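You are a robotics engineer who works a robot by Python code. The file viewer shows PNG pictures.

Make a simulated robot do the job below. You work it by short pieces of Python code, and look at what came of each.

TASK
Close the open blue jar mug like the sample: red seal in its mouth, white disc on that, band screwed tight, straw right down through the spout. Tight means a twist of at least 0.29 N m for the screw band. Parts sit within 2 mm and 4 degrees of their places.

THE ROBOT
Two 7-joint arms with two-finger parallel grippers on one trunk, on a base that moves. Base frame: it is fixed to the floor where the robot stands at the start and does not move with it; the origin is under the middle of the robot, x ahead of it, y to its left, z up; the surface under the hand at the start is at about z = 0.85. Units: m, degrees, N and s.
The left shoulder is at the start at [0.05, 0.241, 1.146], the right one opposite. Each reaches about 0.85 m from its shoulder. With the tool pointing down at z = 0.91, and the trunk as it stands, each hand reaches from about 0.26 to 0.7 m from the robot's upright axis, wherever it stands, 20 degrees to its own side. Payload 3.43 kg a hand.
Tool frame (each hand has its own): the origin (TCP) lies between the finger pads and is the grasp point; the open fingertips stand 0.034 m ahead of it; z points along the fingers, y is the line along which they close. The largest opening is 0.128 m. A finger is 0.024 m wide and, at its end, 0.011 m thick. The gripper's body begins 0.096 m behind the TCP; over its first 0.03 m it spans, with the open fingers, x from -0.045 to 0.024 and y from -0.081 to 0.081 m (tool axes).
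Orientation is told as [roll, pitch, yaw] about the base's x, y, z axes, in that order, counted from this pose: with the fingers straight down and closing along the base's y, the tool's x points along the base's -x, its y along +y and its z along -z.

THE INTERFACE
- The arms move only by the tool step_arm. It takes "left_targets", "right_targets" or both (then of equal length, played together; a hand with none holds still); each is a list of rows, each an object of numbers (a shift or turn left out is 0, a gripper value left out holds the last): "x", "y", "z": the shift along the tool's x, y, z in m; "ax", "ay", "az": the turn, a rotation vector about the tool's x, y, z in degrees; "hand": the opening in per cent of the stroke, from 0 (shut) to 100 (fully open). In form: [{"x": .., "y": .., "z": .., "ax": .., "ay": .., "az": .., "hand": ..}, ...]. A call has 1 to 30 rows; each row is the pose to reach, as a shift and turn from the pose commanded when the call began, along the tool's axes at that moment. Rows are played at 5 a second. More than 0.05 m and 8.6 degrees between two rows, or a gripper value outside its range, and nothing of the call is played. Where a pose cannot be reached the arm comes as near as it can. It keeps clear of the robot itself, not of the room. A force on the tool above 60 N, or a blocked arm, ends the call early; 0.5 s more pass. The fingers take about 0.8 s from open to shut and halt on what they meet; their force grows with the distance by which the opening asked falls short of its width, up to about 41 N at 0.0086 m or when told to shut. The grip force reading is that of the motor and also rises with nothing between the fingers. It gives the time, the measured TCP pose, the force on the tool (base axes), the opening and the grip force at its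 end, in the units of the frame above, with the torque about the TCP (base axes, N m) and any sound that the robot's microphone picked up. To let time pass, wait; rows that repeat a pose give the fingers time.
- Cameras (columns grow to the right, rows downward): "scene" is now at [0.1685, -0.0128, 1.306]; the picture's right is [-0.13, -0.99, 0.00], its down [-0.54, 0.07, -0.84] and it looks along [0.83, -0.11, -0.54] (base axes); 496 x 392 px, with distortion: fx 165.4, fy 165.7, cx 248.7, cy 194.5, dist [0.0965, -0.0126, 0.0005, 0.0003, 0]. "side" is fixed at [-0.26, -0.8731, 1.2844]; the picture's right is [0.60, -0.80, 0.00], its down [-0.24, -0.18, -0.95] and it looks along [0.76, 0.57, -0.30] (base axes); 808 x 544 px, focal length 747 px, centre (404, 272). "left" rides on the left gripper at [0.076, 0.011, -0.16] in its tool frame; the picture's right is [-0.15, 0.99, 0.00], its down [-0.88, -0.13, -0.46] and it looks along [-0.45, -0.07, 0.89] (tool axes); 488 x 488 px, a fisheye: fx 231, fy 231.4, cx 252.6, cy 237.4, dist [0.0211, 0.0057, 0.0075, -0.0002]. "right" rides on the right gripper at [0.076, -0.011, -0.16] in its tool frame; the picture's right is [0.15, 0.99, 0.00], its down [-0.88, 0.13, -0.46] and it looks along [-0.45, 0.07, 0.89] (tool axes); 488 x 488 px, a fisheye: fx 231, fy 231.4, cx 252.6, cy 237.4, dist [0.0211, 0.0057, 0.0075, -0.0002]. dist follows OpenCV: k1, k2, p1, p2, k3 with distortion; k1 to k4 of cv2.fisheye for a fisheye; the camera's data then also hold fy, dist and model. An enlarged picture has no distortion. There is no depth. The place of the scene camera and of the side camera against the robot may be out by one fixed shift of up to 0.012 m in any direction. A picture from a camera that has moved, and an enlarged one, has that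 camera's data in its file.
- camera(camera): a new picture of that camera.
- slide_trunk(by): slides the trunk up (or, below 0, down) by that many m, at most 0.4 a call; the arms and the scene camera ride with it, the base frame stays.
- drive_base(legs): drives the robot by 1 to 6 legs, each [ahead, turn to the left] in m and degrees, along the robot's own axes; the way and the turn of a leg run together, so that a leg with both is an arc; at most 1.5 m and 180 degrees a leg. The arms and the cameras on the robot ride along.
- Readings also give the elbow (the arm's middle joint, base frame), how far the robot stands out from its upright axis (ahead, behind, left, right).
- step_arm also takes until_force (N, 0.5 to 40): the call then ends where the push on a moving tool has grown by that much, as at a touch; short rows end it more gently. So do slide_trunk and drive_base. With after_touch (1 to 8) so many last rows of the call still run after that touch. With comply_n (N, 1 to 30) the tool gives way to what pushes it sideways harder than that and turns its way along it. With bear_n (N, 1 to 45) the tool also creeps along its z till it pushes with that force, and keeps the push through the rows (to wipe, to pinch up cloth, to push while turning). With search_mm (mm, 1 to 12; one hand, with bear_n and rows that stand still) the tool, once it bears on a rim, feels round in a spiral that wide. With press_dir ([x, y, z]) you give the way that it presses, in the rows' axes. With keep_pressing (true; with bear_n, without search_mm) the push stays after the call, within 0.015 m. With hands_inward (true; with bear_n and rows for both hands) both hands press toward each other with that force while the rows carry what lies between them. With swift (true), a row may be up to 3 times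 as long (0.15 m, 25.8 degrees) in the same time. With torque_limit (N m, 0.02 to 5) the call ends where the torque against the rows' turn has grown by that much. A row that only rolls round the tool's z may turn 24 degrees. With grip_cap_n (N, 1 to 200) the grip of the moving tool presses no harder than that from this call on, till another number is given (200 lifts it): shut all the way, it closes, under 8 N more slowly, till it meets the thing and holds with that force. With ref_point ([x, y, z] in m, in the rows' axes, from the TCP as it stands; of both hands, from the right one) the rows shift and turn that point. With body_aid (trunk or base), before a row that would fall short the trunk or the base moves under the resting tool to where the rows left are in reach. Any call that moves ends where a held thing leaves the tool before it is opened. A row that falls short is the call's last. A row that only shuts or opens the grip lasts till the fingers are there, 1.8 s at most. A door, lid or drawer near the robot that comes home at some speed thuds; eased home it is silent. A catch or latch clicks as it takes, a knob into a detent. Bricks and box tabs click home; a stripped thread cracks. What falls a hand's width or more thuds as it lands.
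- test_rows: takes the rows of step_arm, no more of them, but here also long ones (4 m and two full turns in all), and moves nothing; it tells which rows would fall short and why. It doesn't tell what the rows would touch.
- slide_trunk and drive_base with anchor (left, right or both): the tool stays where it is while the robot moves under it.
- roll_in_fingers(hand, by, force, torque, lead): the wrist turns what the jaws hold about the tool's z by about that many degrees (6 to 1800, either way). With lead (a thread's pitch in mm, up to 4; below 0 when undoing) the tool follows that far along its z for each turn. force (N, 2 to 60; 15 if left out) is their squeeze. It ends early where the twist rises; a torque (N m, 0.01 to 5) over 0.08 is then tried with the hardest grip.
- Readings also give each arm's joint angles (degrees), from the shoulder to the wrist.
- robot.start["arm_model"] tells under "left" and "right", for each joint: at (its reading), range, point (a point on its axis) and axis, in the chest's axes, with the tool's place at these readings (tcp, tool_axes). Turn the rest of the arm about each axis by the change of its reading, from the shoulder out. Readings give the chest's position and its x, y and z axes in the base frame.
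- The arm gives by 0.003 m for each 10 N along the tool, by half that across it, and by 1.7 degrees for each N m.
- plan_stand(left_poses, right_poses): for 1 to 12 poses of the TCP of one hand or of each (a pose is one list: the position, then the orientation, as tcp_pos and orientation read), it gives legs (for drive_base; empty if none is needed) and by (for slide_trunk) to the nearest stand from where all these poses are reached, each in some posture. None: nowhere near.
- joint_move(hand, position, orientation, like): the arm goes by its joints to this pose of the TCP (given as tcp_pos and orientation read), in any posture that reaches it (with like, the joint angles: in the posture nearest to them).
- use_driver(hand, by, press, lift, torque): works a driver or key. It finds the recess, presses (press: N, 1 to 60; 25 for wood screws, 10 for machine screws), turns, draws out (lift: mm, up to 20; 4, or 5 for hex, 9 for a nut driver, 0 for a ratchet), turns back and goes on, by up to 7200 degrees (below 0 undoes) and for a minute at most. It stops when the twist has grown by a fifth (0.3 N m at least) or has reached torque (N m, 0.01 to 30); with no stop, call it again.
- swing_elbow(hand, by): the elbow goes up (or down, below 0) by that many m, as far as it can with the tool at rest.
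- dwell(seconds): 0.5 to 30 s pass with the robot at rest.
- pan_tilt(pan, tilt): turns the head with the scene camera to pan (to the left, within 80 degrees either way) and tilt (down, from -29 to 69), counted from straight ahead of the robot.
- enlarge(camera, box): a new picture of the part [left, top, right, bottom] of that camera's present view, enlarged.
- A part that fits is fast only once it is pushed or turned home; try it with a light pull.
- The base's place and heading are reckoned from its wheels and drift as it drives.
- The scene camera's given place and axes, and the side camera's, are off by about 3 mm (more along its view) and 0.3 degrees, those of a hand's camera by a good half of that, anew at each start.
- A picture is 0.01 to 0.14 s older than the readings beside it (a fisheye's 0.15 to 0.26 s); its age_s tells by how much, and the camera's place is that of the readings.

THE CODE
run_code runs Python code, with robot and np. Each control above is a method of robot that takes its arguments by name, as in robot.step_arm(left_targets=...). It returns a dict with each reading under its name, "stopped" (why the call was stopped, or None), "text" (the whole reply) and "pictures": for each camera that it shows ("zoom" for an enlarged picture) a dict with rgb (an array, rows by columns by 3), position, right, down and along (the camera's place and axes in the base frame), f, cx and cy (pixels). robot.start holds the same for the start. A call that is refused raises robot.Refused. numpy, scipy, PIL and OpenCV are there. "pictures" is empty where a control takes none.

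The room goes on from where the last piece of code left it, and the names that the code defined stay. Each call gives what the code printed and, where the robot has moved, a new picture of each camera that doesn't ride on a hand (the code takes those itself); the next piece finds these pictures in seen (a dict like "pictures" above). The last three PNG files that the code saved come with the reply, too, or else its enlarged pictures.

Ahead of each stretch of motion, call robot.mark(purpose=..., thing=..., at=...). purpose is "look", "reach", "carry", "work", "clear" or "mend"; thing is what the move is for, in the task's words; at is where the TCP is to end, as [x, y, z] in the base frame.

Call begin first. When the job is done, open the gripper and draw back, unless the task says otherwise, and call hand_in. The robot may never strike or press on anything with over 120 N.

Request:
begin()

```text
The code runs in /workdir/runs/start0.
clock: 0.0
left_tcp_pos: [0.3008, -0.0513, 1.2264]
left_orientation: [0.0, 0.0, 0.0]
left_ft_force: [-0.4, -0.6, 0.8]
left_wrist_torque: [-0.02, 0.01, 0.01]
left_grip_width: 0.1278
left_finger_force: 0.0
left_joint angles: [125.4, -0.6, -68.8, 78.4, 123.8, -113.6, 93.1]
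left_elbow: [0.2977, 0.2188, 1.3306]
right_tcp_pos: [0.3827, -0.3765, 1.1773]
right_orientation: [0.0, 0.0, -0.1]
right_ft_force: [-0.4, 0.3, -0.4]
right_wrist_torque: [0.02, 0.01, -0.02]
right_grip_width: 0.1278
right_finger_force: 0.0
right_joint angles: [-11.3, 129.4, 31.3, 93.4, -49.7, 100.9, -157.5]
right_elbow: [0.1069, -0.4762, 1.3428]
trunk travel left (down, up): [-0.318, 0.083]
robot x, y, heading: [-0.0001, 0.0007, 0.1]
stands out: [0.428, 0.28, 0.298, 0.546]
chest position: [-0.0005, 0.0001, 1.1453]
chest axes: [[1.0, 0.0, 0.0], [0.0, 1.0, 0.0], [0.0, 0.0, 1.0]]
head pan, tilt: [-7.4, 32.8]
at 0 s; pictures: scene, side
```

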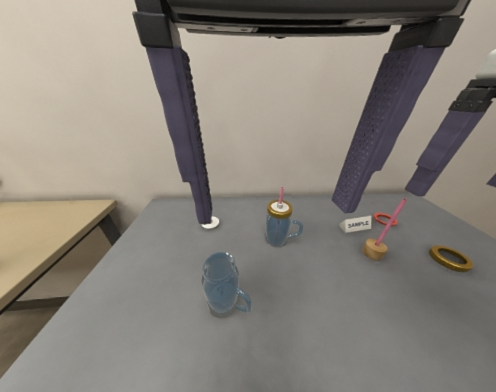

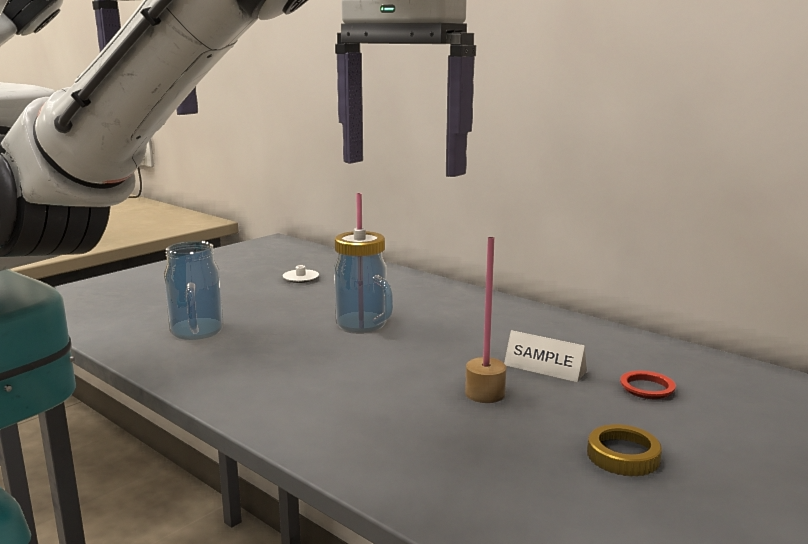

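```python
import numpy as np, cv2, os
from PIL import Image
print(robot.start.keys())
for k,v in robot.start['pictures'].items():
    print(k,{a:b for a,b in v.items() if a!='rgb'})
print(robot.start['arm_model'])
def save(p,name):
    Image.fromarray(p['rgb']).save(name)
Z={}
def zoom(cam,box,name):
    r=robot.enlarge(camera=cam,box=box)
    p=r['pictures']['zoom']; Z[name]=p; save(p,name+'.png')
    print(name,p['rgb'].shape,{a:b for a,b in p.items() if a!='rgb'})
    return p
zoom('side',[140,225,260,345],'s_jar')
zoom('side',[290,185,440,335],'s_sample')
zoom('side',[270,245,330,305],'s_disc')
```

```text
dict_keys(['stopped', 'text', 'clock', 'left_tcp_pos', 'left_orientation', 'left_ft_force', 'left_wrist_torque', 'left_grip_width', 'left_finger_force', 'left_joint angles', 'left_elbow', 'right_tcp_pos', 'right_orientation', 'right_ft_force', 'right_wrist_torque', 'right_grip_width', 'right_finger_force', 'right_joint angles', 'right_elbow', 'trunk travel left (down, up)', 'robot x, y, heading', 'stands out', 'chest position', 'chest axes', 'head pan, tilt', 'pictures', 'arm_model'])
scene {'position': array([ 0.1685, -0.0128,  1.306 ]), 'right': array([-0.1284, -0.9917,  0.    ]), 'down': array([-0.5372,  0.0696, -0.8406]), 'along': array([ 0.8336, -0.108 , -0.5417]), 'f': 165.4, 'cx': 248.7, 'cy': 194.5, 'fy': 165.7, 'dist': array([ 0.0965, -0.0126,  0.0005,  0.0003,  0.    ]), 'model': 'radial', 'age_s': 0.1}
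right {'position': array([ 0.3073, -0.3878,  1.3377]), 'right': array([-1.459e-01,  9.893e-01, -1.000e-04]), 'down': array([0.8807, 0.1299, 0.4557]), 'along': array([ 0.4508,  0.0665, -0.8902]), 'f': 231.0, 'cx': 252.6, 'cy': 237.4, 'fy': 231.4, 'dist': array([ 0.0211,  0.0057,  0.0075, -0.0002]), 'model': 'fisheye', 'age_s': 0.18}
left {'position': array([ 0.224 , -0.0403,  1.386 ]), 'right': array([ 1.458e-01,  9.894e-01, -2.000e-04]), 'down': array([ 0.8812, -0.1297,  0.4545]), 'along': array([ 0.4497, -0.0663, -0.8908]), 'f': 231.0, 'cx': 252.6, 'cy': 237.4, 'fy': 231.4, 'dist': array([ 0.0211,  0.0057,  0.0075, -0.0002]), 'model': 'fisheye', 'age_s': 0.178}
side {'position': array([-0.26  , -0.8731,  1.2844]), 'right': array([ 0.6027, -0.798 ,  0.    ]), 'down': array([-0.2431, -0.1836, -0.9525]), 'along': array([ 0.76  ,  0.574 , -0.3047]), 'f': 747.3, 'cx': 404.0, 'cy': 272.0, 'age_s': 0.106}
{'left': {'at': [125.41, -0.59, -68.81, 78.42, 123.76, -113.55, 93.05], 'range': [[-66.0, 170.0], [-23.0, 147.0], [-147.0, 147.0], [2.0, 144.0], [-164.0, 164.0], [-115.0, 115.0], [-172.0, 172.0]], 'point': [[0.05, 0.1767, 0.0], [0.05, 0.2411, 0.0], [0.1258, 0.2402, 0.0539], [0.2983, 0.2193, 0.1854], [0.3104, 0.135, 0.2339], [0.3004, -0.0518, 0.3154], [0.3004, -0.0518, 0.2604]], 'axis': [[0.0, -1.0, 0.0], [-0.5794, 0.0, 0.815], [-0.815, 0.0103, -0.5794], [0.5372, -0.3614, -0.7621], [0.0493, 0.9155, -0.3994], [-0.9986, 0.0537, -0.0001], [-0.0001, -0.0002, 1.0]], 'slides': [False, False, False, False, False, False, False], 'tcp': [0.3004, -0.0517, 0.0794], 'tool_axes': [[-1.0, 0.0005, -0.0001], [0.0005, 1.0, 0.0002], [0.0001, 0.0002, -1.0]]}, 'right': {'at': [-11.27, 129.39, 31.25, 93.45, -49.68, 100.85, -157.53], 'range': [[-66.0, 170.0], [-23.0, 147.0], [-147.0, 147.0], [2.0,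 144.0], [-164.0, 164.0], [-115.0, 115.0], [-172.0, 172.0]], 'point': [[0.05, -0.1768, 0.0], [0.05, -0.2412, 0.0], [0.0615, -0.313, 0.0579], [0.1068, -0.4741, 0.1975], [0.1975, -0.4532, 0.2282], [0.3827, -0.3766, 0.2667], [0.3826, -0.3766, 0.2117]], 'axis': [[0.0, -1.0, 0.0], [-0.9807, 0.0, 0.1955], [0.124, -0.7728, 0.6224], [-0.3797, 0.5425, 0.7493], [0.9076, 0.3751, 0.1883], [-0.3821, 0.9241, 0.0007], [-0.0003, 0.0007, -1.0]], 'slides': [False, False, False, False, False, False, False], 'tcp': [0.3826, -0.3765, 0.0307], 'tool_axes': [[-1.0, 0.0001, 0.0003], [0.0001, 1.0, 0.0007], [-0.0003, 0.0007, -1.0]]}}
s_jar (544, 808, 3) {'position': array([-0.26  , -0.8731,  1.2844]), 'right': array([ 0.6027, -0.798 ,  0.    ]), 'down': array([-0.2431, -0.1836, -0.9525]), 'along': array([ 0.76  ,  0.574 , -0.3047]), 'f': 3387.8, 'cx': 1328.8, 'cy': 213.1, 'age_s': 0.106}
s_sample (544, 808, 3) {'position': array([-0.26  , -0.8731,  1.2844]), 'right': array([ 0.6027, -0.798 ,  0.    ]), 'down': array([-0.2431, -0.1836, -0.9525]), 'along': array([ 0.76  ,  0.574 , -0.3047]), 'f': 2710.3, 'cx': 545.4, 'cy': 315.5, 'age_s': 0.106}
s_disc (544, 808, 3) {'position': array([-0.26  , -0.8731,  1.2844]), 'right': array([ 0.6027, -0.798 ,  0.    ]), 'down': array([-0.2431, -0.1836, -0.9525]), 'along': array([ 0.76  ,  0.574 , -0.3047]), 'f': 6775.6, 'cx': 1346.9, 'cy': 244.8, 'age_s': 0.106}
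at 0 s; pictures: s_jar.png, s_sample.png, s_disc.png
```

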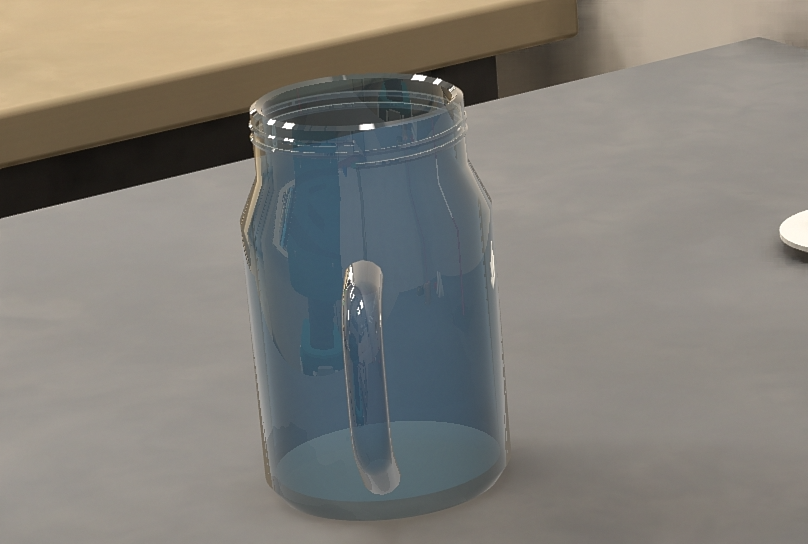

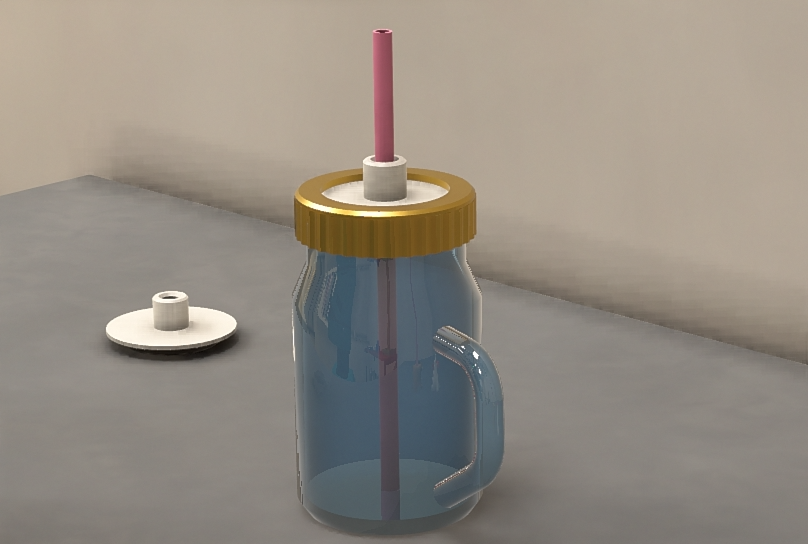

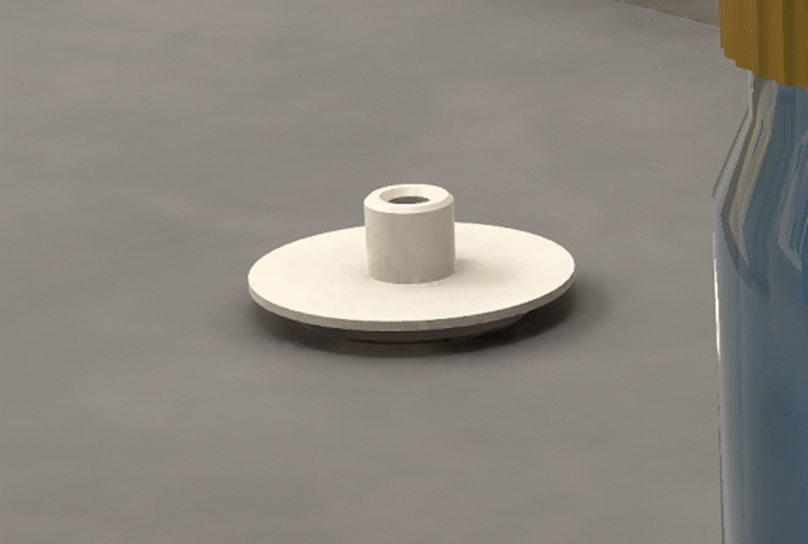

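```python
zoom('side',[610,355,690,415],'s_seal')
zoom('side',[575,410,675,485],'s_band')
zoom('side',[420,230,550,410],'s_straw')
```

```text
s_seal (544, 808, 3) {'position': array([-0.26  , -0.8731,  1.2844]), 'right': array([ 0.6027, -0.798 ,  0.    ]), 'down': array([-0.2431, -0.1836, -0.9525]), 'along': array([ 0.76  ,  0.574 , -0.3047]), 'f': 6775.6, 'cx': -1826.4, 'cy': -752.5, 'age_s': 0.106}
s_band (544, 808, 3) {'position': array([-0.26  , -0.8731,  1.2844]), 'right': array([ 0.6027, -0.798 ,  0.    ]), 'down': array([-0.2431, -0.1836, -0.9525]), 'along': array([ 0.76  ,  0.574 , -0.3047]), 'f': 5420.5, 'cx': -1199.0, 'cy': -1001.0, 'age_s': 0.106}
s_straw (544, 808, 3) {'position': array([-0.26  , -0.8731,  1.2844]), 'right': array([ 0.6027, -0.798 ,  0.    ]), 'down': array([-0.2431, -0.1836, -0.9525]), 'along': array([ 0.76  ,  0.574 , -0.3047]), 'f': 2258.5, 'cx': 159.2, 'cy': 126.9, 'age_s': 0.106}
at 0 s; pictures: s_seal.png, s_band.png, s_straw.png
```

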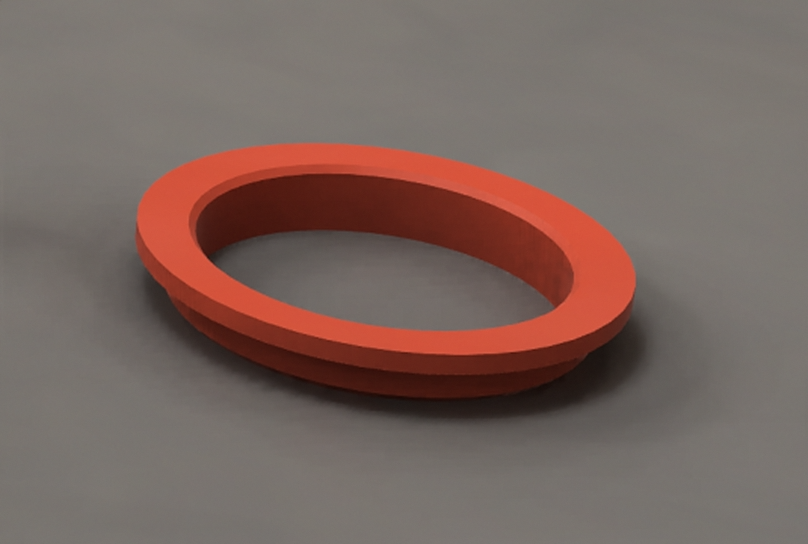

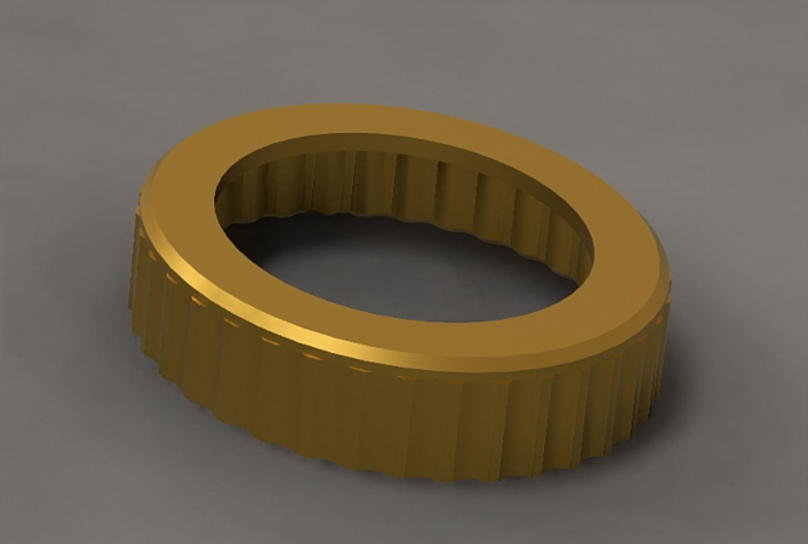

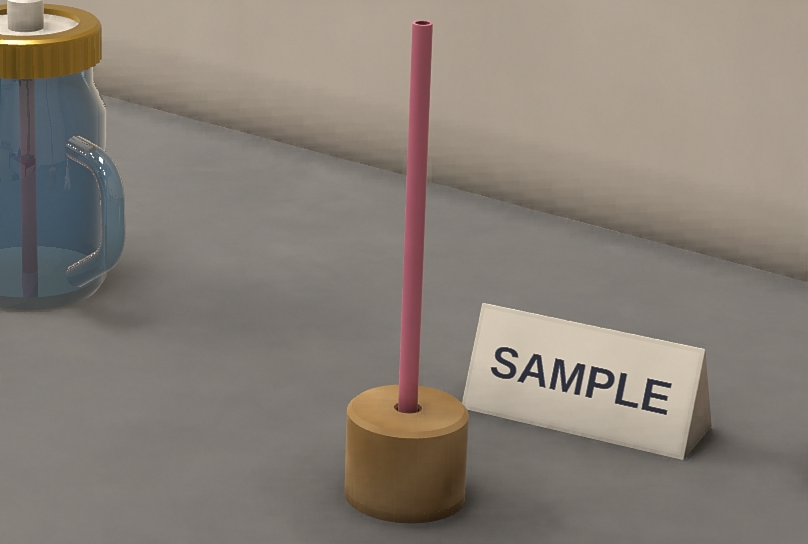

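```python
for c in ['left','right']:
    p=robot.camera(camera=c)['pictures'][c]; Z[c+'0']=p
    Image.fromarray(p['rgb']).resize((976,976),Image.LANCZOS).save(c+'0.png')
zoom('scene',[170,170,490,330],'c_all')
```

```text
c_all (388, 496, 3) {'position': array([ 0.1685, -0.0128,  1.306 ]), 'right': array([-0.1284, -0.9917,  0.    ]), 'down': array([-0.5372,  0.0696, -0.8406]), 'along': array([ 0.8336, -0.108 , -0.5417]), 'f': 281.9, 'cx': 131.3, 'cy': 106.5, 'age_s': 0.1}
at 0 s; pictures: left0.png, right0.png, c_all.png
```

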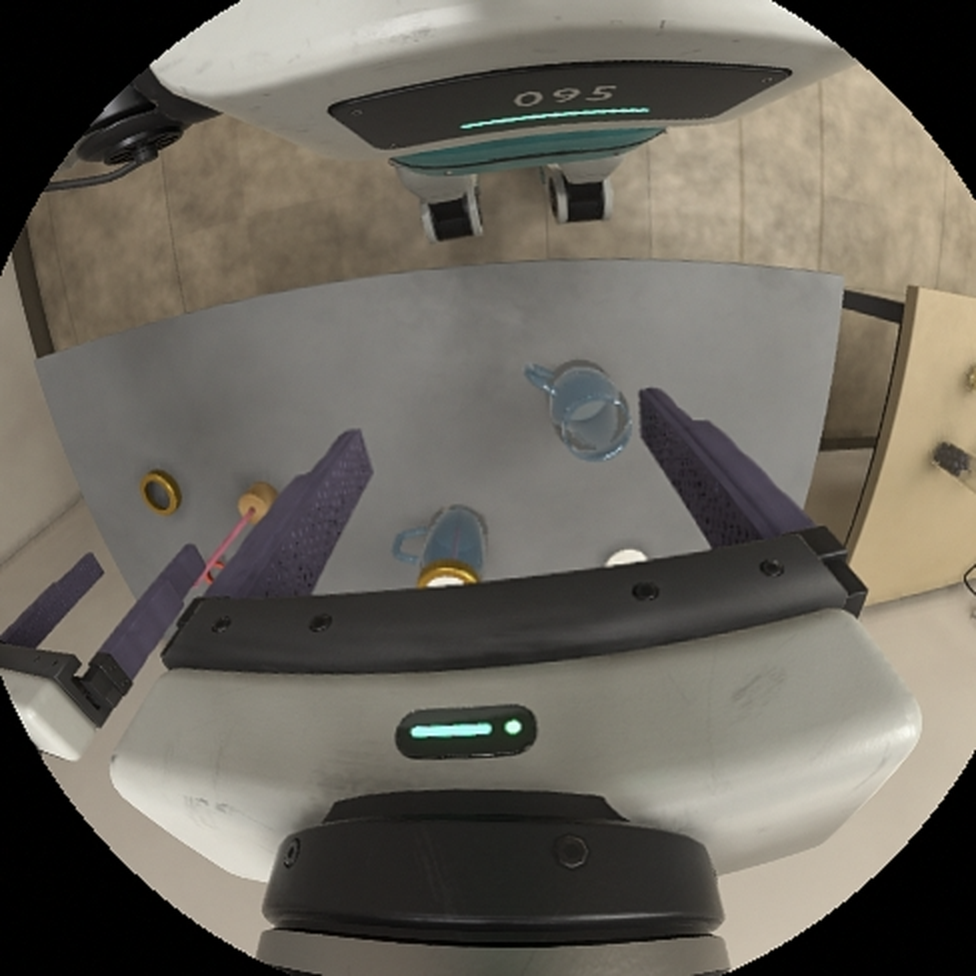

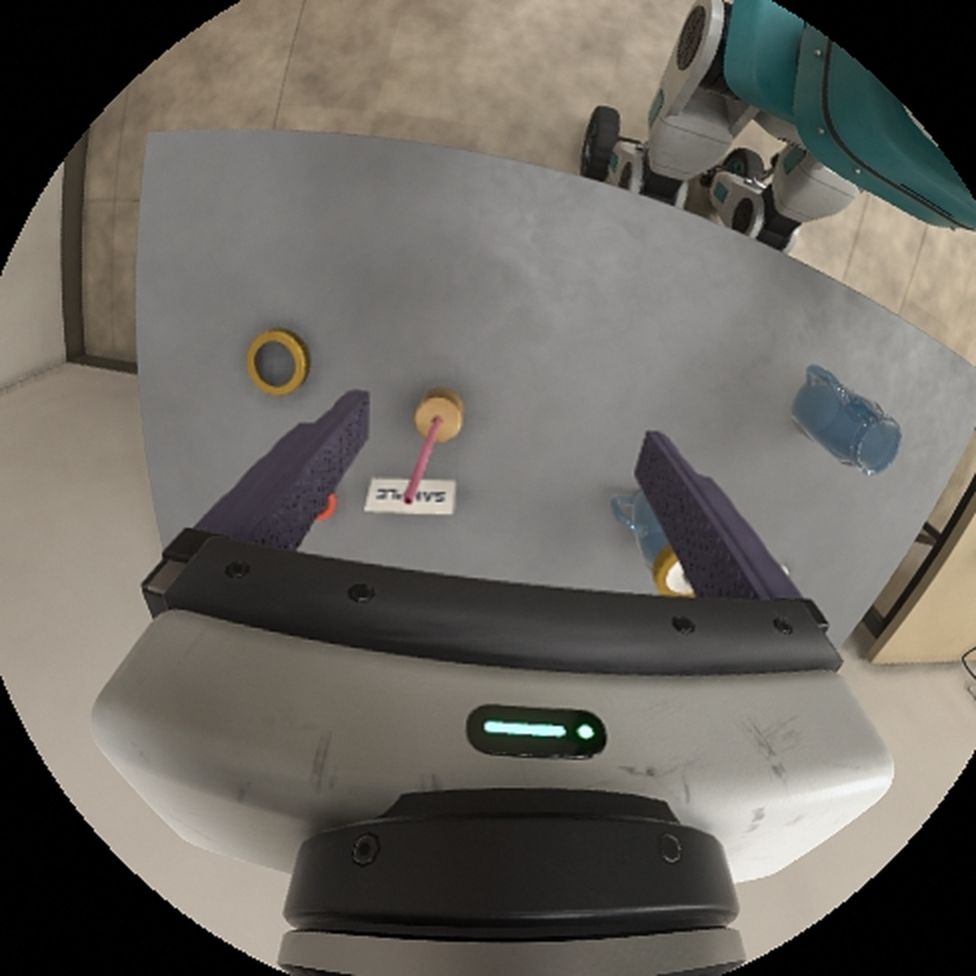

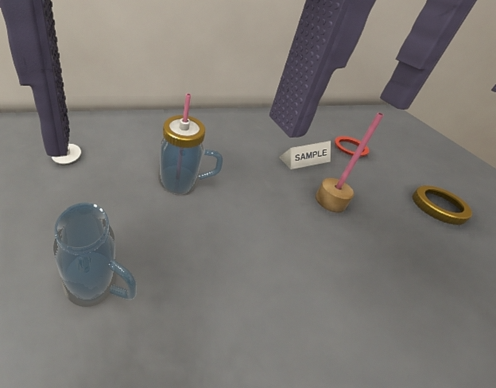

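```python
zoom('left',[250,165,330,245],'l_jar')
zoom('right',[385,170,465,250],'r_jar')
zoom('scene',[180,245,275,325],'c_jar')
```

```text
l_jar (488, 488, 3) {'position': array([ 0.224 , -0.0403,  1.386 ]), 'right': array([ 1.458e-01,  9.894e-01, -2.000e-04]), 'down': array([ 0.8812, -0.1297,  0.4545]), 'along': array([ 0.4497, -0.0663, -0.8908]), 'f': 1317.4, 'cx': 14.8, 'cy': 442.2, 'age_s': 0.178}
r_jar (488, 488, 3) {'position': array([ 0.3073, -0.3878,  1.3377]), 'right': array([-1.459e-01,  9.893e-01, -1.000e-04]), 'down': array([0.8807, 0.1299, 0.4557]), 'along': array([ 0.4508,  0.0665, -0.8902]), 'f': 738.7, 'cx': -473.0, 'cy': 368.6, 'age_s': 0.18}
c_jar (388, 496, 3) {'position': array([ 0.1685, -0.0128,  1.306 ]), 'right': array([-0.1284, -0.9917,  0.    ]), 'down': array([-0.5372,  0.0696, -0.8406]), 'along': array([ 0.8336, -0.108 , -0.5417]), 'f': 860.7, 'cx': 354.9, 'cy': -256.3, 'age_s': 0.1}
at 0 s; pictures: l_jar.png, r_jar.png, c_jar.png
```

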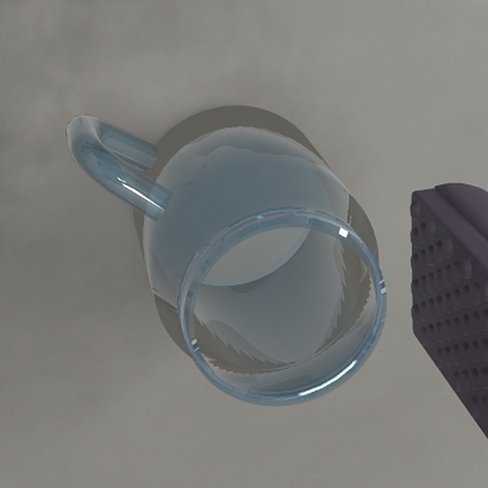

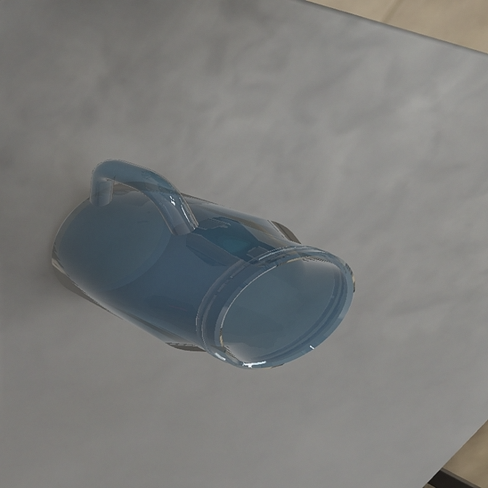

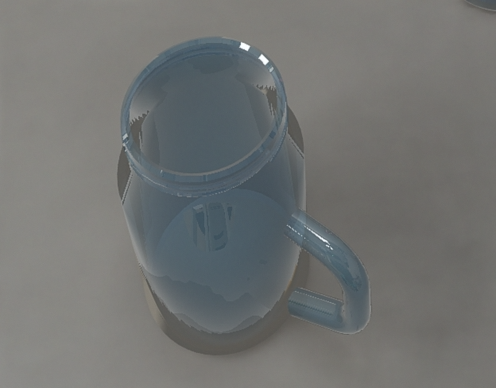

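```python
zoom('right',[100,142,180,222],'r_band')
zoom('right',[170,185,250,265],'r_straw')
zoom('scene',[355,190,435,265],'c_straw')
```

```text
r_band (488, 488, 3) {'position': array([ 0.3073, -0.3878,  1.3377]), 'right': array([-1.459e-01,  9.893e-01, -1.000e-04]), 'down': array([0.8807, 0.1299, 0.4557]), 'along': array([ 0.4508,  0.0665, -0.8902]), 'f': 991.3, 'cx': 809.9, 'cy': 530.8, 'age_s': 0.18}
r_straw (488, 488, 3) {'position': array([ 0.3073, -0.3878,  1.3377]), 'right': array([-1.459e-01,  9.893e-01, -1.000e-04]), 'down': array([0.8807, 0.1299, 0.4557]), 'along': array([ 0.4508,  0.0665, -0.8902]), 'f': 1327.2, 'cx': 502.9, 'cy': 320.0, 'age_s': 0.18}
c_straw (388, 496, 3) {'position': array([ 0.1685, -0.0128,  1.306 ]), 'right': array([-0.1284, -0.9917,  0.    ]), 'down': array([-0.5372,  0.0696, -0.8406]), 'along': array([ 0.8336, -0.108 , -0.5417]), 'f': 898.3, 'cx': -491.4, 'cy': 23.7, 'age_s': 0.1}
at 0 s; pictures: r_band.png, r_straw.png, c_straw.png
```

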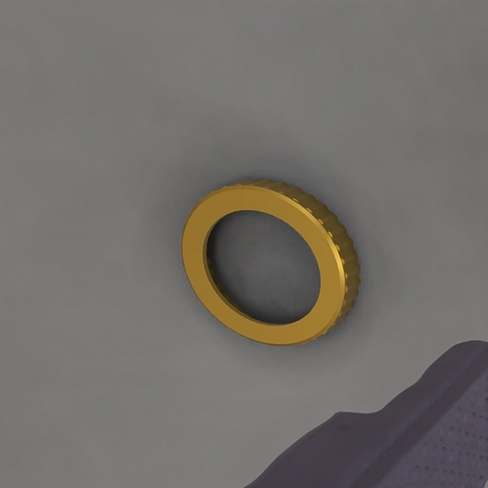

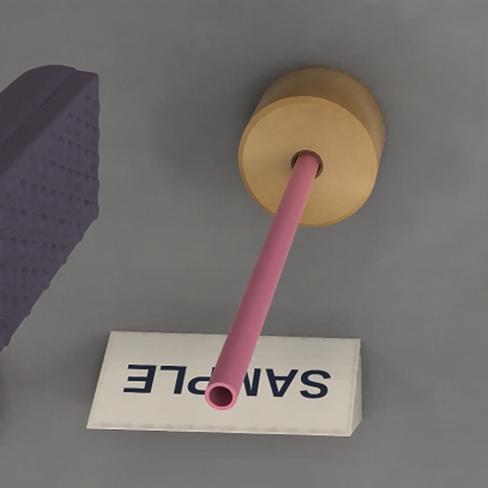

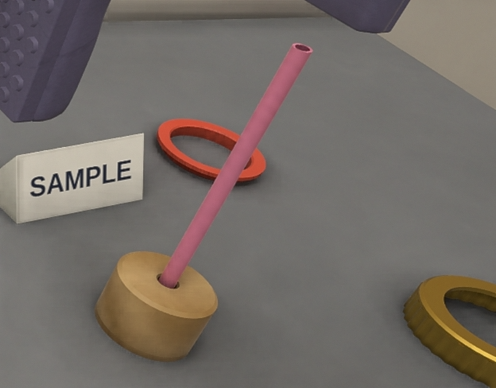

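```python
from scipy.optimize import least_squares
from scipy.spatial.transform import Rotation as Rot
def ray(p,u,v):
    d=p['along']+p['right']*(u-p['cx'])/p['f']+p['down']*(v-p['cy'])/p.get('fy',p['f'])
    return np.array(p['position'],float),d/np.linalg.norm(d)
def proj(p,X):
    X=np.asarray(X,float)-p['position']
    z=X@p['along']
    return np.stack([p['cx']+p['f']*(X@p['right'])/z,p['cy']+p.get('fy',p['f'])*(X@p['down'])/z],-1)
def onz(p,u,v,z):
    o,d=ray(p,u,v); return o+d*(z-o[2])/d[2]
def tri(obs):
    A=np.zeros((3,3));b=np.zeros(3);R=[]
    for n,u,v in obs:
        o,d=ray(Z[n],u,v);M=np.eye(3)-np.outer(d,d);A+=M;b+=M@o;R.append((o,d,M))
    X=np.linalg.solve(A,b)
    return X,[np.round(M@(X-o)*1000,1) for o,d,M in R]
np.set_printoptions(precision=4,suppress=True,linewidth=150)
print('straw top',tri([('s_straw',423,23),('r_straw',220.5,396),('c_straw',302,48)]))
print('holder top',tri([('s_straw',407,409),('r_straw',307,164),('c_straw',168.5,281)]))
print('jar top',tri([('s_jar',357,103),('l_jar',283,305),('r_jar',284,307),('c_jar',204,109)]))
print('jar top hands',tri([('l_jar',283,305),('r_jar',284,307)]))
print('band top',tri([('s_band',404,227),('r_band',262,267)]))
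print('seal', tri([('s_seal',385,247),('c_straw',212,149)]))
print('disc',onz(Z['s_disc'],411,272,0.858), 'sample', onz(Z['s_sample'],390,497,0.85))
```

```text
straw top (array([ 0.4795, -0.4389,  1.0568]), [array([-1.4,  3.5,  2.1]), array([-1.1, -6.7,  0.4]), array([ 2.5,  3.2, -2.4])])
holder top (array([ 0.4794, -0.4391,  0.8923]), [array([-0.7,  2.9,  1.9]), array([-2. , -6.6, -0.1]), array([ 2.7,  3.6, -1.8])])
jar top (array([0.3946, 0.022 , 0.9816]), [array([-2.6,  1.7, -0.5]), array([ 3.1, -1.9,  1. ]), array([-0.1, -0.2, -0.2]), array([-0.5,  0.4, -0.3])])
jar top hands (array([0.3938, 0.0245, 0.979 ]), [array([1.4, 0.2, 0.6]), array([-1.4, -0.2, -0.6])])
band top (array([ 0.4488, -0.6322,  0.8639]), [array([-1.8,  2.4, -1.7]), array([ 1.8, -2.4,  1.7])])
seal (array([ 0.6117, -0.6018,  0.8626]), [array([-0.1,  0.1, -0.2]), array([ 0.1, -0.1,  0.2])])
disc [0.674  0.0715 0.858 ] sample [ 0.576 -0.157  0.85 ]
at 0 s; pictures: none, as the robot has not moved
```

```python
zoom('side',[325,95,485,195],'s_fing')
zoom('right',[140,180,220,260],'r_fA')
zoom('right',[295,195,375,275],'r_fB')
```

```text
s_fing (544, 808, 3) {'position': array([-0.26  , -0.8731,  1.2844]), 'right': array([ 0.6027, -0.798 ,  0.    ]), 'down': array([-0.2431, -0.1836, -0.9525]), 'along': array([ 0.76  ,  0.574 , -0.3047]), 'f': 3773.9, 'cx': 398.9, 'cy': 913.4, 'age_s': 0.106}
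r_fA (488, 488, 3) {'position': array([ 0.3073, -0.3878,  1.3377]), 'right': array([-0.1459,  0.9893, -0.0001]), 'down': array([0.8807, 0.1299, 0.4557]), 'along': array([ 0.4508,  0.0665, -0.8902]), 'f': 1232.8, 'cx': 663.4, 'cy': 347.3, 'age_s': 0.18}
r_fB (488, 488, 3) {'position': array([ 0.3073, -0.3878,  1.3377]), 'right': array([-0.1459,  0.9893, -0.0001]), 'down': array([0.8807, 0.1299, 0.4557]), 'along': array([ 0.4508,  0.0665, -0.8902]), 'f': 1212.9, 'cx': -225.5, 'cy': 258.3, 'age_s': 0.18}
at 0 s; pictures: s_fing.png, r_fA.png, r_fB.png
```

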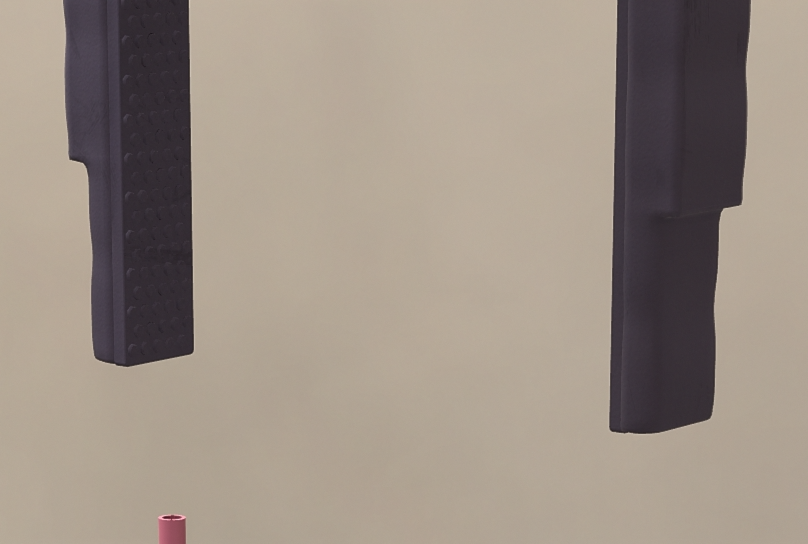

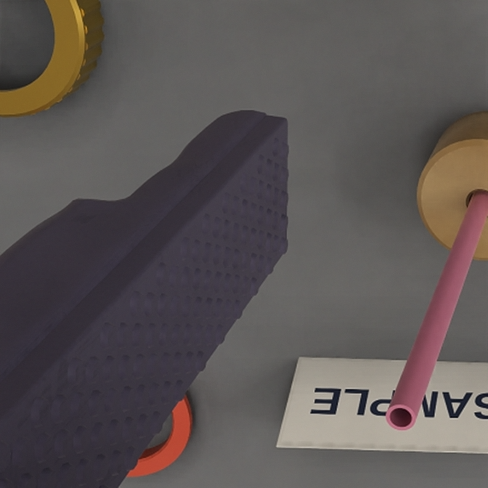

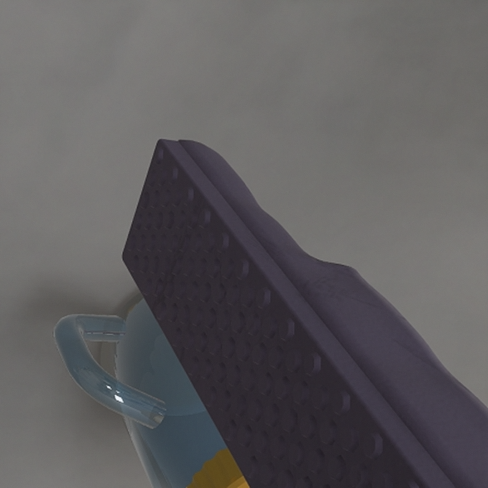

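```python
R0=np.diag([-1.,1,-1])
def Rof(o): return Rot.from_euler('xyz',o,degrees=True).as_matrix()@R0
def oof(R): return Rot.from_matrix(R@R0.T).as_euler('xyz',degrees=True)
S=robot.start
def tips(r,h):
    R=Rof(r[h+'_orientation']);p=np.array(r[h+'_tcp_pos']);w=r[h+'_grip_width']/2
    return {(sx,sy):p+R@np.array([sx*.012,sy*w,.034]) for sx in(1,-1) for sy in(1,-1)}
for k,X in tips(S,'right').items():
    print(k,X,proj(Z['s_fing'],X),proj(Z['r_fA' if k[1]<0 else 'r_fB'],X))
sd=S['pictures']['side']
for uv in [(75,350),(240,447),(410,542)]: print('edge',onz(sd,*uv,0.85))
for uv in [(230,525),(278,234),(800,372)]: print('leg/back',onz(sd,*uv,0.0),onz(sd,*uv,0.85))
print(robot.plan_stand(right_poses=[[0.61,-0.60,0.886,0,0,0],[0.449,-0.632,0.886,0,0,0],[0.394,0.024,1.02,0,0,0],[0.394,0.024,1.2,0,0,0],[0.48,-0.435,1.06,0,0,0]],left_poses=[[0.674,0.072,0.895,0,0,0],[0.394,0.024,1.03,0,0,0]]))
zoom('left',[140,195,220,275],'l_fA')
zoom('left',[295,180,375,260],'l_fB')
for k,X in tips(S,'left').items():
    print(k,X,proj(Z['l_fA' if k[1]<0 else 'l_fB'],X))
zoom('side',[0,150,400,544],'s_body')
```

```text
(1, 1) [ 0.3708 -0.3126  1.1433] [ 98.8943 368.5872] [156.9294 124.0208]
(1, -1) [ 0.3706 -0.4404  1.1433] [569.0501 431.7794] [282.3325 100.3532]
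(-1, 1) [ 0.3948 -0.3126  1.1433] [168.6787 354.5964] [118.1538 248.5359]
(-1, -1) [ 0.3946 -0.4404  1.1433] [634.4822 415.0254] [281.1545 237.8403]
edge [0.2445 0.101  0.85  ]
edge [ 0.2098 -0.2919  0.85  ]
edge [ 0.1933 -0.5375  0.85  ]
leg/back [0.8405 0.5556 0.    ] [ 0.1122 -0.3899  0.85  ]
leg/back [3.1018 2.7249 0.    ] [0.877  0.3438 0.85  ]
leg/back [ 2.8513 -0.4969  0.    ] [ 0.7923 -0.7459  0.85  ]
{'stopped': None, 'text': 'legs: None\nby: None', 'legs': None, 'by': None, 'pictures': {}}
l_fA (488, 488, 3) {'position': array([ 0.224 , -0.0403,  1.386 ]), 'right': array([ 0.1458,  0.9894, -0.0002]), 'down': array([ 0.8812, -0.1297,  0.4545]), 'along': array([ 0.4497, -0.0663, -0.8908]), 'f': 1248.1, 'cx': 664.9, 'cy': 258.3, 'age_s': 0.178}
l_fB (488, 488, 3) {'position': array([ 0.224 , -0.0403,  1.386 ]), 'right': array([ 0.1458,  0.9894, -0.0002]), 'down': array([ 0.8812, -0.1297,  0.4545]), 'along': array([ 0.4497, -0.0663, -0.8908]), 'f': 1195.1, 'cx': -222.2, 'cy': 345.7, 'age_s': 0.178}
(1, 1) [0.2888 0.0126 1.1924] [150.7983 117.9489]
(1, -1) [ 0.2888 -0.1152  1.1924] [274.4588 130.3579]
(-1, 1) [0.3128 0.0126 1.1924] [151.546  250.7158]
(-1, -1) [ 0.3128 -0.1152  1.1924] [313.9389 258.1501]
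s_body (544, 808, 3) {'position': array([-0.26  , -0.8731,  1.2844]), 'right': array([ 0.6027, -0.798 ,  0.    ]), 'down': array([-0.2431, -0.1836, -0.9525]), 'along': array([ 0.76  ,  0.574 , -0.3047]), 'f': 1031.8, 'cx': 557.8, 'cy': 168.4, 'age_s': 0.106}
at 0 s; pictures: scene, side, l_fA.png, l_fB.png, s_body.png
```

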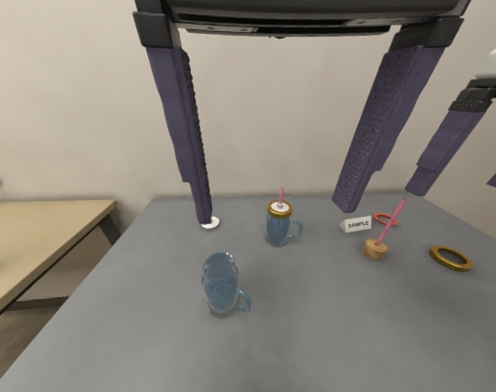

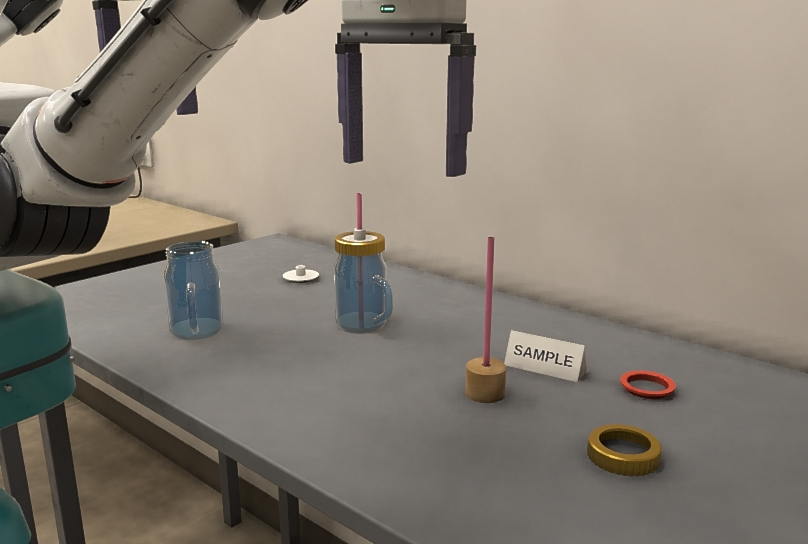

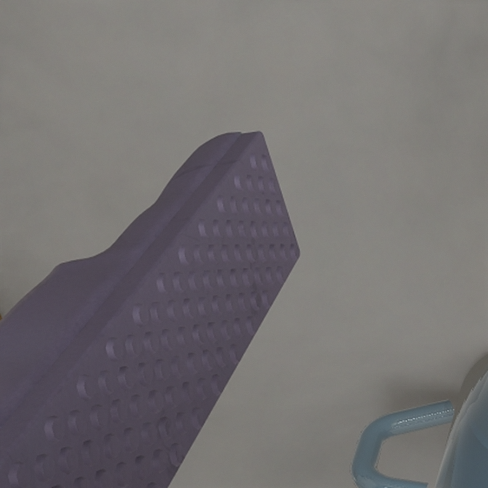

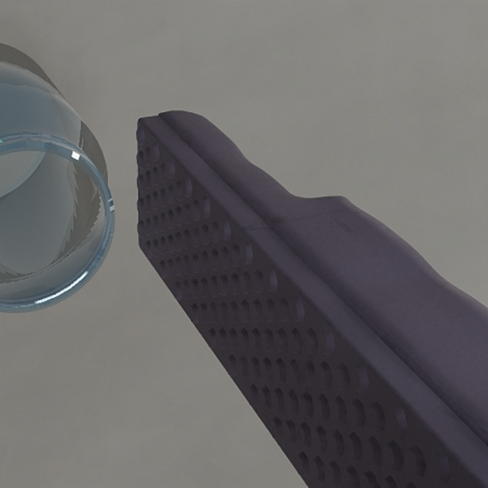

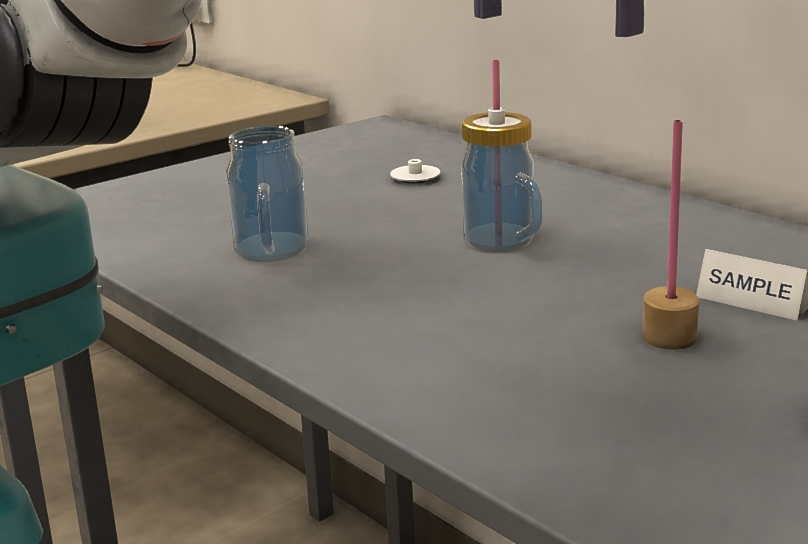

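```python
def rayany(p,u,v):
    m=p.get('model')
    if m is None: return ray(p,u,v)
    K=np.array([[p['f'],0,p['cx']],[0,p['fy'],p['cy']],[0,0,1.]])
    pt=np.array([[[u,v]]],float)
    x,y=(cv2.fisheye.undistortPoints(pt,K,p['dist']) if m=='fisheye' else cv2.undistortPoints(pt,K,p['dist']))[0,0]
    d=p['along']+x*p['right']+y*p['down']; return np.array(p['position']),d/np.linalg.norm(d)
def onz(p,u,v,z):
    o,d=rayany(p,u,v); return o+d*(z-o[2])/d[2]
for z in (0.85,0.9,0.95,1.0): print(z,'teal front',onz(Z['left0'],265,86,z), onz(Z['left0'],220,88,z),onz(Z['left0'],320,73,z))
print('wheels',onz(Z['left0'],227,120,0.08),onz(Z['left0'],290,111,0.08), onz(Z['right0'],297,88,0.08))
for uv in [(25,178),(150,145),(265,129),(420,137),(414,250)]: print('table',onz(Z['left0'],*uv,0.85))
for uv in [(74,66),(200,71),(350,102),(485,185),(70,200)]: print('tableR',onz(Z['right0'],*uv,0.85))
def T(h,p,o,r=None):
    r=r or S
    R=Rof(r[h+'_orientation']);p0=np.array(r[h+'_tcp_pos'])
    d=R.T@(np.array(p)-p0); a=Rot.from_matrix(R.T@Rof(o)).as_rotvec(degrees=True)
    return dict(x=d[0],y=d[1],z=d[2],ax=a[0],ay=a[1],az=a[2])
print(robot.plan_stand(right_poses=[[0.61,-0.60,0.886,0,0,0]])['text'])
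print(robot.plan_stand(left_poses=[[0.674,0.072,0.895,0,0,0]])['text'])
print(robot.plan_stand(right_poses=[[0.61,-0.60,0.886,0,0,0],[0.449,-0.632,0.886,0,0,0],[0.394,0.024,1.02,0,0,0]],left_poses=[[0.674,0.072,0.895,0,0,0],[0.394,0.024,1.03,0,0,0]])['text'])
for dx in (0,0.04,0.06,0.08):
    print(dx,robot.test_rows(right_targets=[T('right',[0.61-dx,-0.605,0.95],[0,0,-20]),T('right',[0.61-dx,-0.605,0.886],[0,0,-20])])['text'])
    print(dx,robot.test_rows(left_targets=[T('left',[0.674-dx,0.07,0.95],[0,0,0]),T('left',[0.674-dx,0.07,0.895],[0,0,0])])['text'])
zoom('left',[170,30,360,150],'l_body')
zoom('right',[270,0,488,150],'r_body')
```

```text
0.85 teal front [0.1335 0.0002 0.85  ] [ 0.1221 -0.0974  0.85  ] [0.1127 0.1269 0.85  ]
0.9 teal front [ 0.142  -0.0036  0.9   ] [ 0.1316 -0.0921  0.9   ] [0.1231 0.1113 0.9   ]
0.95 teal front [ 0.1504 -0.0073  0.95  ] [ 0.1411 -0.0867  0.95  ] [0.1335 0.0957 0.95  ]
1.0 teal front [ 0.1589 -0.0111  1.    ] [ 0.1506 -0.0814  1.    ] [0.1439 0.0801 1.    ]
wheels [ 0.1595 -0.1708  0.08  ] [0.1567 0.1734 0.08  ] [ 0.057  -0.1935  0.08  ]
table [ 0.1741 -0.7776  0.85  ]
table [ 0.2144 -0.2865  0.85  ]
table [ 0.2309 -0.0134  0.85  ]
table [0.2673 0.3956 0.85  ]
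table [0.614  0.4221 0.85  ]
tableR [ 0.1725 -0.8277  0.85  ]
tableR [ 0.2012 -0.5095  0.85  ]
tableR [ 0.2108 -0.1964  0.85  ]
tableR [0.275 0.32  0.85 ]
tableR [ 0.5141 -0.8563  0.85  ]
legs: [[0.0, -76.0], [0.3092, 0.0], [0.0, 76.0]]
by: 0.0
legs: [[0.0, -45.0], [0.1061, 0.0], [0.0, 30.0]]
by: 0.0
legs: None
by: None
0 right hand would fall short: row 1, 2 (row 1: joint 1, 7 at its end (1 is at the shoulder); short by 0.135 m and 7.0 degrees; no clear posture reaches the last pose from here; it does with the base 0.2 m ahead and 0.0 to the left; it does with the tool turned by [-10.0, -28.0, 0.0] degrees about the base axes; with body_aid the robot looks for a place from which the rows are in reach)
0 left hand would fall short: row 1, 2 (row 1: the arm is stretched; short by 0.059 m and 0.0 degrees; no clear posture reaches the last pose from here; it does with the base 0.1 m ahead and 0.0 to the left; it does with the tool turned by [0.0, -30.0, 0.0] degrees about the base axes; with body_aid the robot looks for a place from which the rows are in reach)
0.04 right hand would fall short: row 1, 2 (row 1: joint 1, 7 at its end (1 is at the shoulder); short by 0.094 m and 4.0 degrees; no clear posture reaches the last pose from here; it does with the base 0.1 m ahead and 0.0 to the left; it does with the tool turned by [-10.0, -28.0, 0.0] degrees about the base axes; with body_aid the robot looks for a place from which the rows are in reach)
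0.04 every row is in reach
0.06 right hand would fall short: row 1, 2 (row 1: joint 1, 7 at its end (1 is at the shoulder); short by 0.078 m and 4.0 degrees; no clear posture reaches the last pose from here; it does with the base 0.1 m ahead and 0.0 to the left; it does with the tool turned by [-5.0, -14.0, 0.0] degrees about the base axes; with body_aid the robot looks for a place from which the rows are in reach)
0.06 every row is in reach
0.08 right hand would fall short: row 1, 2 (row 1: joint 1, 7 at its end (1 is at the shoulder); short by 0.057 m and 2.0 degrees; another posture of the arm reaches the last pose; with body_aid the robot looks for a place from which the rows are in reach)
0.08 every row is in reach
l_body (488, 488, 3) {'position': array([ 0.224 , -0.0403,  1.386 ]), 'right': array([ 0.1458,  0.9894, -0.0002]), 'down': array([ 0.8812, -0.1297,  0.4545]), 'along': array([ 0.4497, -0.0663, -0.8908]), 'f': 409.8, 'cx': 207.3, 'cy': 595.3, 'age_s': 0.178}
r_body (488, 488, 3) {'position': array([ 0.3073, -0.3878,  1.3377]), 'right': array([-0.1459,  0.9893, -0.0001]), 'down': array([0.8807, 0.1299, 0.4557]), 'along': array([ 0.4508,  0.0665, -0.8902]), 'f': 236.3, 'cx': -18.9, 'cy': 506.5, 'age_s': 0.18}
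at 0 s; pictures: scene, side, l_body.png, r_body.png
```

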